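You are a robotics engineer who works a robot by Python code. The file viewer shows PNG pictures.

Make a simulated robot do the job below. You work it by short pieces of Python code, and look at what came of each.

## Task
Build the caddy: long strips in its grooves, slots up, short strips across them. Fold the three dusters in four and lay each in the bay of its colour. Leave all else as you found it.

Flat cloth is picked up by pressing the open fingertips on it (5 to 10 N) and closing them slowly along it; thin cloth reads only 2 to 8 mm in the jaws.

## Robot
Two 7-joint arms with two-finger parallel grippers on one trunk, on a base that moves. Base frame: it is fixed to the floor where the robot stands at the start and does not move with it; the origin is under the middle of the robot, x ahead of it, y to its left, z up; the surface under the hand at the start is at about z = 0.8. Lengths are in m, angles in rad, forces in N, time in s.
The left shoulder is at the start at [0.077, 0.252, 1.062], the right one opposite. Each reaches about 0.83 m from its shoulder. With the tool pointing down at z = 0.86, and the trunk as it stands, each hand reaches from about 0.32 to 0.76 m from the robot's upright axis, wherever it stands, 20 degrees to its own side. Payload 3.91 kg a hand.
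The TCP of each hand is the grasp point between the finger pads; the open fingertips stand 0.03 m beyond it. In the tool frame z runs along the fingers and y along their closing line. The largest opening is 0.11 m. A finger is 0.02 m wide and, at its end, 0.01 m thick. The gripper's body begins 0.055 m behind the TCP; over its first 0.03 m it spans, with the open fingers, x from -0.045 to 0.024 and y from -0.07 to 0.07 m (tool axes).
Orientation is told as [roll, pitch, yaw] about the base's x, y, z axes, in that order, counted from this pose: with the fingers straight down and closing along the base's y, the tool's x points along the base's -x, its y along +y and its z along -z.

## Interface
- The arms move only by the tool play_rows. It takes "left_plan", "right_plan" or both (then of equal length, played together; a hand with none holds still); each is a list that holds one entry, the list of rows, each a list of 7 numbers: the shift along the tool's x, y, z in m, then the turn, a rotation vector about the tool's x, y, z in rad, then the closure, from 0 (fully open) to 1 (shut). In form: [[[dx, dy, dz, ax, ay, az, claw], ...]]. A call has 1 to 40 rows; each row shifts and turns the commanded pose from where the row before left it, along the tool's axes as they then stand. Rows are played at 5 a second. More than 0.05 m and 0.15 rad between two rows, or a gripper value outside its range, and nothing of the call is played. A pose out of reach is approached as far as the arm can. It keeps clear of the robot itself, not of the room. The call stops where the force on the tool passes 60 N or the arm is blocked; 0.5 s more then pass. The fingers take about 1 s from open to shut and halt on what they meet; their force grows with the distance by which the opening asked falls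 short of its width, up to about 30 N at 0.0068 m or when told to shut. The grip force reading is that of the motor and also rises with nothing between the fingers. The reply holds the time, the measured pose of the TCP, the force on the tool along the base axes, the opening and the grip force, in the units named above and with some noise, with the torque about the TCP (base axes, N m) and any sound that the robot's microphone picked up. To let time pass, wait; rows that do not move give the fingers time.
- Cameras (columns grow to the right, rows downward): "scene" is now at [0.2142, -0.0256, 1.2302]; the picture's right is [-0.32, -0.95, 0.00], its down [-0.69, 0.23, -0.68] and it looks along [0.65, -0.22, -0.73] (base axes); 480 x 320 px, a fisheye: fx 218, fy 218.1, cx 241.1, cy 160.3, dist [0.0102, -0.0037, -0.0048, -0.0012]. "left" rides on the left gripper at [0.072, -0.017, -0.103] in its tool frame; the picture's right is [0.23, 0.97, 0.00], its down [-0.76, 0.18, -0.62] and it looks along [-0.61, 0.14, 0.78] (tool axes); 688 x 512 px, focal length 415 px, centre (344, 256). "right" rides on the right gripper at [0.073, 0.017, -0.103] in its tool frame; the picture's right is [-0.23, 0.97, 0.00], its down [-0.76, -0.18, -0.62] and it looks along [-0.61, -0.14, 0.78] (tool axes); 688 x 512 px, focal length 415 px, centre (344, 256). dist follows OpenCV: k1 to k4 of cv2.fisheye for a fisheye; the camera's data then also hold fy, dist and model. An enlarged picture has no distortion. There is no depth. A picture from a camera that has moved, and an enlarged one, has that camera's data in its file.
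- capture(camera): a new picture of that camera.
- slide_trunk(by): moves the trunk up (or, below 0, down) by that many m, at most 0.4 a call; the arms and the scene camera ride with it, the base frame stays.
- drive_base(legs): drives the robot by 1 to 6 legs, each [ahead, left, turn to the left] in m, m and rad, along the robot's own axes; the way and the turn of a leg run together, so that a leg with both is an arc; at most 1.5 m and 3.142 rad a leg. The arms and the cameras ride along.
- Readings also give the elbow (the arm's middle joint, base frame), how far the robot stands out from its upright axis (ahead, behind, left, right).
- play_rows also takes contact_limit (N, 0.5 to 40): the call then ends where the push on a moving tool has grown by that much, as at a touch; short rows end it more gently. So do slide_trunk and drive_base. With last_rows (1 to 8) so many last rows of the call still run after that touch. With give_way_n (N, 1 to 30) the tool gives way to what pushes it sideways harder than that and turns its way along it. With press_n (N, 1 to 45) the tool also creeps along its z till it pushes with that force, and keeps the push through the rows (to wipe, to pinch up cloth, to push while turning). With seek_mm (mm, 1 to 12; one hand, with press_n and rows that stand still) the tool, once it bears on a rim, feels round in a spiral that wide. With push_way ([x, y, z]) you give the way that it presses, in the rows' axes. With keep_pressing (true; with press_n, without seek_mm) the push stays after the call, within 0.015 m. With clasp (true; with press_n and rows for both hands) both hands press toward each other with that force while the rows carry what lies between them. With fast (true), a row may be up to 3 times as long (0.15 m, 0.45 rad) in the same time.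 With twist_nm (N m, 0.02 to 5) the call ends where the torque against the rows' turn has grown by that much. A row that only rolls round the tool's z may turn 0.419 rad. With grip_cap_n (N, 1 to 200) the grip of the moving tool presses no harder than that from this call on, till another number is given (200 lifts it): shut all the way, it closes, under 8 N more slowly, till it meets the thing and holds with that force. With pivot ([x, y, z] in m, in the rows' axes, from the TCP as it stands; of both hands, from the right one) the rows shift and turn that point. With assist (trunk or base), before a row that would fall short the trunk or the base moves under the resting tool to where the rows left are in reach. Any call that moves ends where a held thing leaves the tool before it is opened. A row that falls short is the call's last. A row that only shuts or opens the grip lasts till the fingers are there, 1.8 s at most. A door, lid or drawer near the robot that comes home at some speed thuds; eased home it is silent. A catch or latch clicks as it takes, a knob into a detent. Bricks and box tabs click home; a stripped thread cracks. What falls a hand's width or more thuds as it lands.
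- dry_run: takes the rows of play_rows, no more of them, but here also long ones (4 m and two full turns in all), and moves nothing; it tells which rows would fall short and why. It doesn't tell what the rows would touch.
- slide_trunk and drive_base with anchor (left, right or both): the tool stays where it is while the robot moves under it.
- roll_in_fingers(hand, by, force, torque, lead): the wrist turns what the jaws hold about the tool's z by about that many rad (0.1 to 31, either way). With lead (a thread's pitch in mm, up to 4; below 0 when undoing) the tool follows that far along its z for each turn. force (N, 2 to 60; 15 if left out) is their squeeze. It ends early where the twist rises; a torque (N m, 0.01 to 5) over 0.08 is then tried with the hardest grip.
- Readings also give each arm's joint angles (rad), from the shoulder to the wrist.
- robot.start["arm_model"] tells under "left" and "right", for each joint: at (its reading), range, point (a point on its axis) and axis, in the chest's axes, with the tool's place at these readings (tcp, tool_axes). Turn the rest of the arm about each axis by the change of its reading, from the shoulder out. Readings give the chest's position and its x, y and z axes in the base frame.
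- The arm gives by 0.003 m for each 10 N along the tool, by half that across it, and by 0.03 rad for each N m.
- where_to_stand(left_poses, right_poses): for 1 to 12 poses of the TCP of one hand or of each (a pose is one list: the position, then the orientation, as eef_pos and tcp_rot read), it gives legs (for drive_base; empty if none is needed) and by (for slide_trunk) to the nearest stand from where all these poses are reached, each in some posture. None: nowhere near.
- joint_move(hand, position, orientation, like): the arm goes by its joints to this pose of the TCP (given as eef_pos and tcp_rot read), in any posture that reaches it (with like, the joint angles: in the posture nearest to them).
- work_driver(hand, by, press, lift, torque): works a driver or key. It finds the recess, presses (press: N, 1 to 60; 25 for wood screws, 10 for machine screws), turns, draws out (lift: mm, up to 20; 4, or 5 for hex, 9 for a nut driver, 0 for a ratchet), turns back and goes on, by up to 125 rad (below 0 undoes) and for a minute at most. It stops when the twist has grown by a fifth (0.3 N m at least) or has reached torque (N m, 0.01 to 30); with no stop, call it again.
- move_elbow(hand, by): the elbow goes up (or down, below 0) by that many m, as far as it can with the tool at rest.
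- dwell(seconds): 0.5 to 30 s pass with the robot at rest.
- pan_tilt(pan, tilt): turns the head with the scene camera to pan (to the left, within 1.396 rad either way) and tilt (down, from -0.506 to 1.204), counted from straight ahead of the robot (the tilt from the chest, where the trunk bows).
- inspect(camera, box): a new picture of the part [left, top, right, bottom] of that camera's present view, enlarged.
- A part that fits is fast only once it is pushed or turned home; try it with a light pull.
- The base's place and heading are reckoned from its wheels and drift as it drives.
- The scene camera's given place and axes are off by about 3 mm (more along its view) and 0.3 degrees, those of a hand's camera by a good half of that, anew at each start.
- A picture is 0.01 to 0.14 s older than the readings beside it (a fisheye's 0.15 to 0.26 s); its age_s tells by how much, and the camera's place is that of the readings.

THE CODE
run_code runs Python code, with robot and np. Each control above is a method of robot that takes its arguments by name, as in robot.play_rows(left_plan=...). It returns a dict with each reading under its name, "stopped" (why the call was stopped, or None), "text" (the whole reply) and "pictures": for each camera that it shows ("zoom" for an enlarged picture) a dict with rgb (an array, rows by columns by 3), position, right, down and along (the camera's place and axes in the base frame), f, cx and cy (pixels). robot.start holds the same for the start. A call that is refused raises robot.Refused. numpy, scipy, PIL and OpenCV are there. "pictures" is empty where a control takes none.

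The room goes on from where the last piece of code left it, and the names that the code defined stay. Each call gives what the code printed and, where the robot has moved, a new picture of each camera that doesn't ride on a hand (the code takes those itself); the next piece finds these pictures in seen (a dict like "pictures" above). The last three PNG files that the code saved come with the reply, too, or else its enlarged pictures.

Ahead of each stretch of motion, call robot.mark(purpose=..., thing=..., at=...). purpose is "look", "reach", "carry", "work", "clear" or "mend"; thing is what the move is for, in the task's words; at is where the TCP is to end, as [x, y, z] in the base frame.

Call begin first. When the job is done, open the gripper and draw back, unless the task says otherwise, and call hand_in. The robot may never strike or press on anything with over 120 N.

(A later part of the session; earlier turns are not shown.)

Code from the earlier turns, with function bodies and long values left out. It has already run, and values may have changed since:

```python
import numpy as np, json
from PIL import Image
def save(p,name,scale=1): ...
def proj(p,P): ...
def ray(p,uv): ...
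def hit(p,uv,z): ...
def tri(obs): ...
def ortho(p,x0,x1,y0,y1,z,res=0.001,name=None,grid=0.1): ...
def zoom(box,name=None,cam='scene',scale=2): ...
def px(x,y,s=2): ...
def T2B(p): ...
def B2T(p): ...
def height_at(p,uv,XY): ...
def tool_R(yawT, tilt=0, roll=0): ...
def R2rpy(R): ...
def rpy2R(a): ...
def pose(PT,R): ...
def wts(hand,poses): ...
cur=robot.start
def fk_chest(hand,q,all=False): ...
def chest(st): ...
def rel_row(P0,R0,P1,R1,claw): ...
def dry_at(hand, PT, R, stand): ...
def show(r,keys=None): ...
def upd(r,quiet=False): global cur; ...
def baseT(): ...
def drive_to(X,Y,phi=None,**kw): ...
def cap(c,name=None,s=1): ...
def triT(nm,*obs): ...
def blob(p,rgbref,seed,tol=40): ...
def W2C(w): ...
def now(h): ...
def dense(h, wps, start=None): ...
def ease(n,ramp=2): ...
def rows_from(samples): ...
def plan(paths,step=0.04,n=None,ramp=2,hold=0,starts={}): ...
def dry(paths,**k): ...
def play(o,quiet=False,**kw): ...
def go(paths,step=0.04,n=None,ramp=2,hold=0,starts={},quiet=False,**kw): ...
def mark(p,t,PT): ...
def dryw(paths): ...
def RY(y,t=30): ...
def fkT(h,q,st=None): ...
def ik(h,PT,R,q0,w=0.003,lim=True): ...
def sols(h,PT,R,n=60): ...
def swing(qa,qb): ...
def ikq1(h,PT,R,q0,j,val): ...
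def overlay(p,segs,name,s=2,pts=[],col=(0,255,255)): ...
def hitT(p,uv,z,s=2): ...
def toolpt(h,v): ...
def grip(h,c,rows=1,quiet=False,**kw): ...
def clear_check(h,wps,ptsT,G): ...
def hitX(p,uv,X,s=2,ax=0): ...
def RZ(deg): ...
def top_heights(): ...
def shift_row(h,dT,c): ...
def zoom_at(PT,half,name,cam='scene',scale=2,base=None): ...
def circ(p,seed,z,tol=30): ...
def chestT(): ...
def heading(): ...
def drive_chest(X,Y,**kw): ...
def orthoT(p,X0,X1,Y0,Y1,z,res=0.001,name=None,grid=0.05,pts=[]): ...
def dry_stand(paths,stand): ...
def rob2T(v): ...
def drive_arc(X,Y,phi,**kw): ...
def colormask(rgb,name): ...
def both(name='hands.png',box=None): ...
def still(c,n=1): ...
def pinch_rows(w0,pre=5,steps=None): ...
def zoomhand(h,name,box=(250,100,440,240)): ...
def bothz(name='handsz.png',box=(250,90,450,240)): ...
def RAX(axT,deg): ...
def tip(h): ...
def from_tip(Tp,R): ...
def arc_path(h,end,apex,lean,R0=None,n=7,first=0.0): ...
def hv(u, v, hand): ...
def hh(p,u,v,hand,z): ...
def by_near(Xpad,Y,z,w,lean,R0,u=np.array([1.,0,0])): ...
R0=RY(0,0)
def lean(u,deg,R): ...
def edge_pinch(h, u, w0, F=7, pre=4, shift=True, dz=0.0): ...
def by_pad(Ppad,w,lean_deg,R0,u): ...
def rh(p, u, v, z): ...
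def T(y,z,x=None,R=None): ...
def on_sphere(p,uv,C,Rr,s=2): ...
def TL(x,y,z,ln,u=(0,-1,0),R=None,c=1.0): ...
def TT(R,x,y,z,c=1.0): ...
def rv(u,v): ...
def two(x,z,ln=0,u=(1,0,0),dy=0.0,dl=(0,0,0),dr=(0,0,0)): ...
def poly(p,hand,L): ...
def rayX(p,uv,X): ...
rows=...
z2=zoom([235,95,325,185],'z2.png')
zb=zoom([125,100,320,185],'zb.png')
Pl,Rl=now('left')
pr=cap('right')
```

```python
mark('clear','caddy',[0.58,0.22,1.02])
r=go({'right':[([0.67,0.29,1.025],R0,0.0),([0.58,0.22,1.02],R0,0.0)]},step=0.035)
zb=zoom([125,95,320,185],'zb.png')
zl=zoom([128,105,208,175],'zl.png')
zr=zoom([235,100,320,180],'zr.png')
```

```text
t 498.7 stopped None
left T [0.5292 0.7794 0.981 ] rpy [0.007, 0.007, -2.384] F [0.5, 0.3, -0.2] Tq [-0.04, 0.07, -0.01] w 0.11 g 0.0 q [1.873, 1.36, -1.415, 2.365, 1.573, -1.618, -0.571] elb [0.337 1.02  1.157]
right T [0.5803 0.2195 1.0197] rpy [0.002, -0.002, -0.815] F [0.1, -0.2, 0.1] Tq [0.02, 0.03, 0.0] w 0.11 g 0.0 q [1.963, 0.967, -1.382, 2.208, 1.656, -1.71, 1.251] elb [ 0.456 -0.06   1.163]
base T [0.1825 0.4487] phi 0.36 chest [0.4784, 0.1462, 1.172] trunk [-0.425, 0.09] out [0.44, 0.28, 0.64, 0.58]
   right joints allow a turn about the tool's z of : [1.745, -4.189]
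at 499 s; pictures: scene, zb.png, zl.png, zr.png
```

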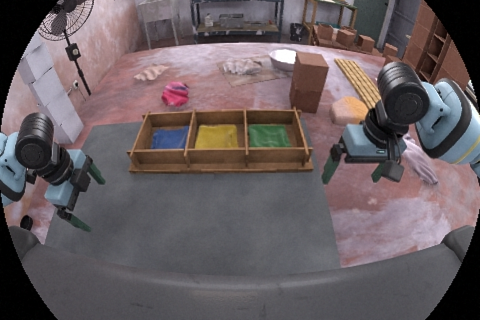

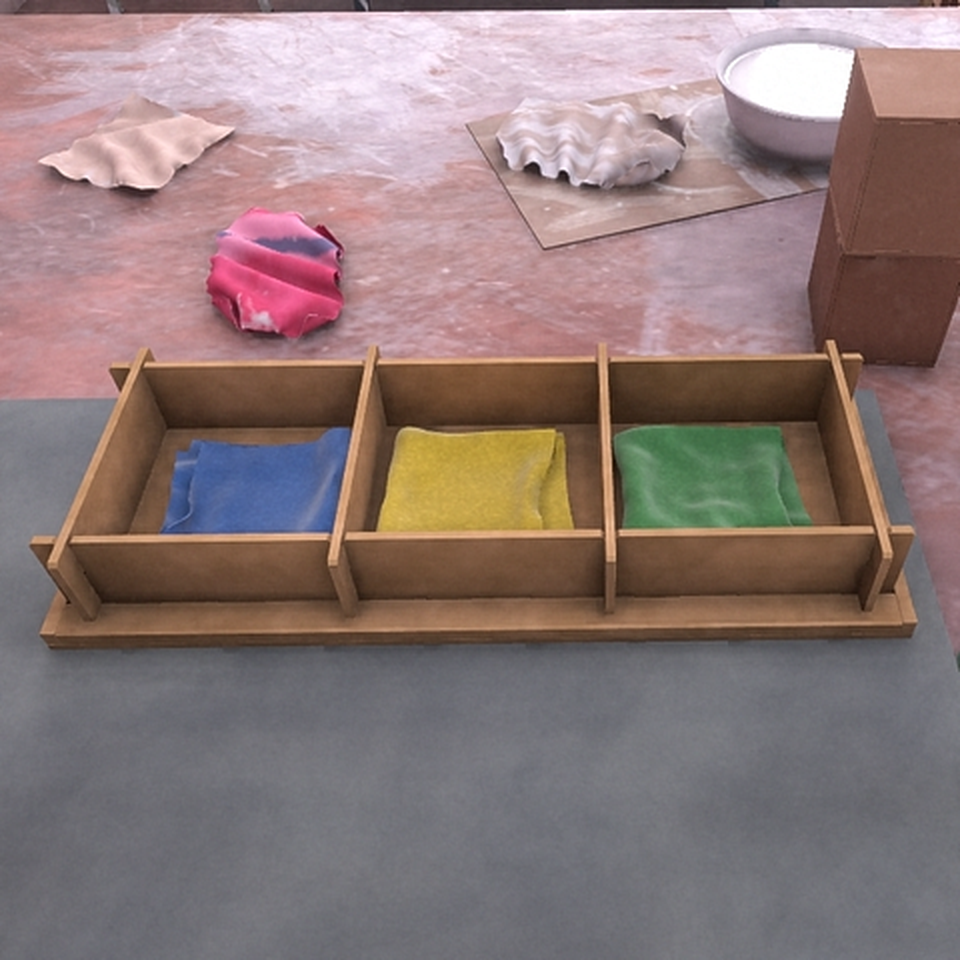

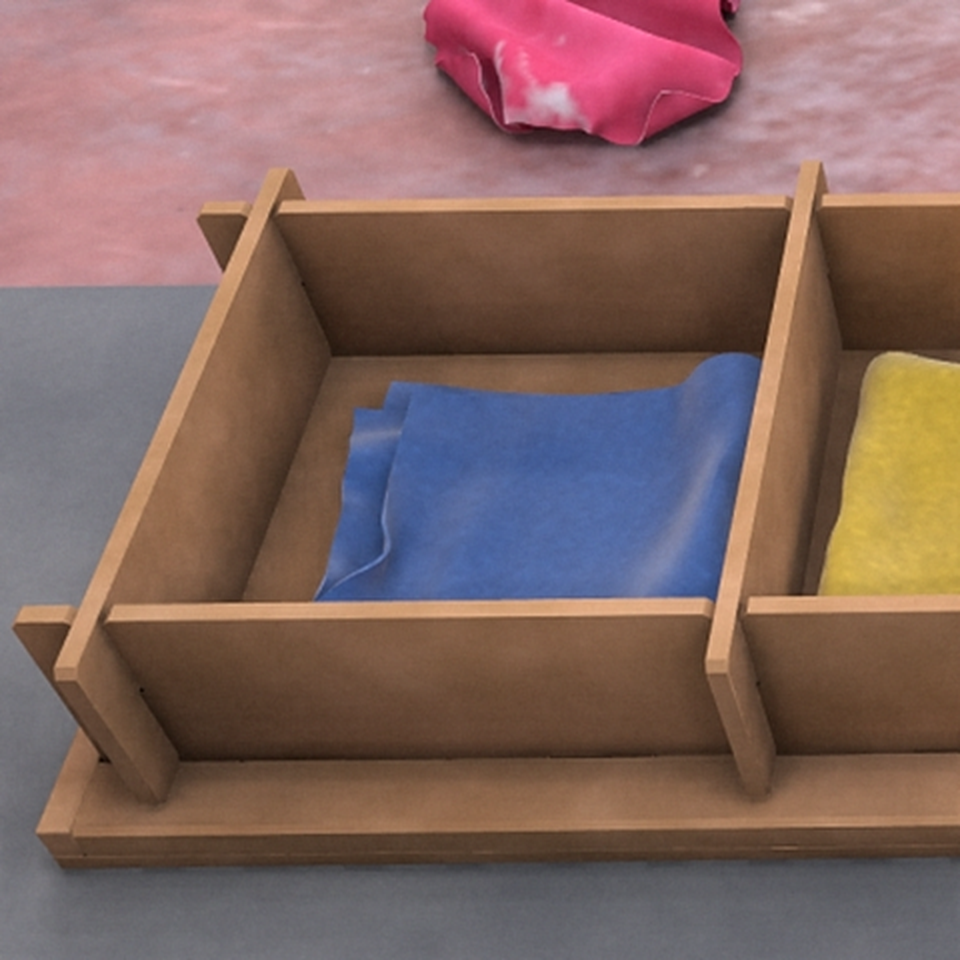

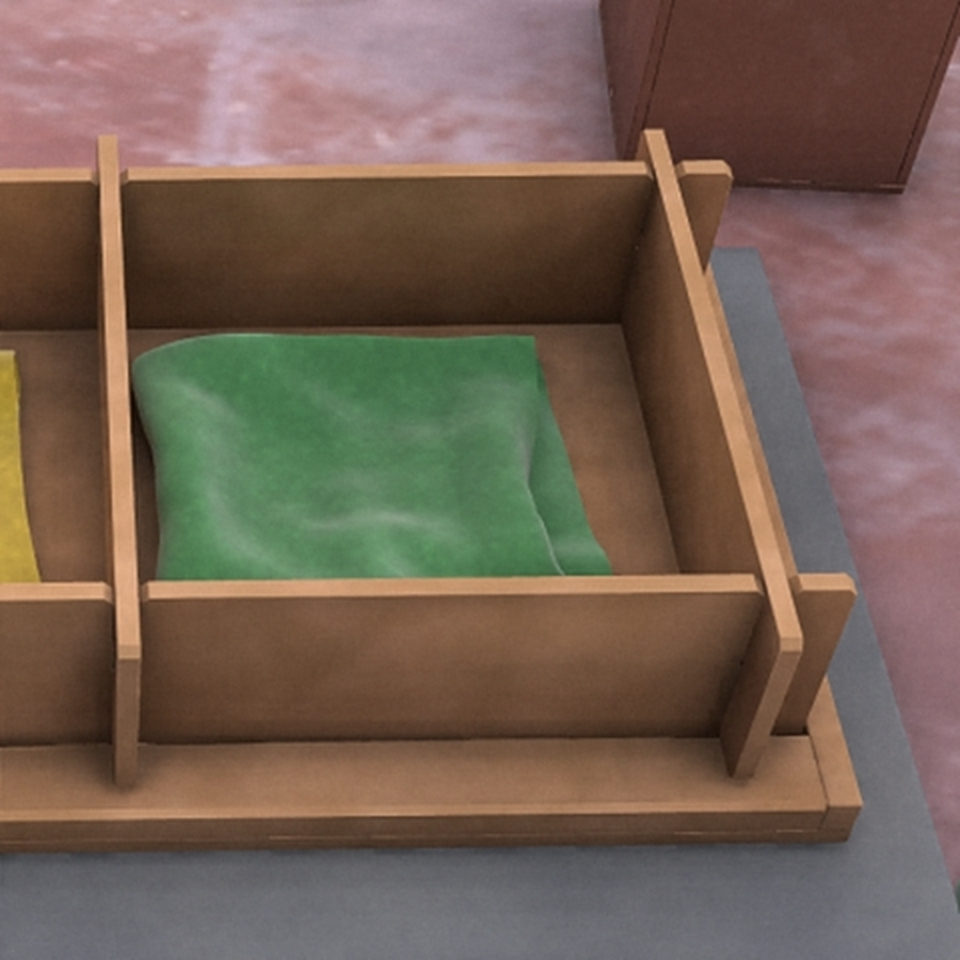

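Request:
hand_in()

```text
Handed in.
```

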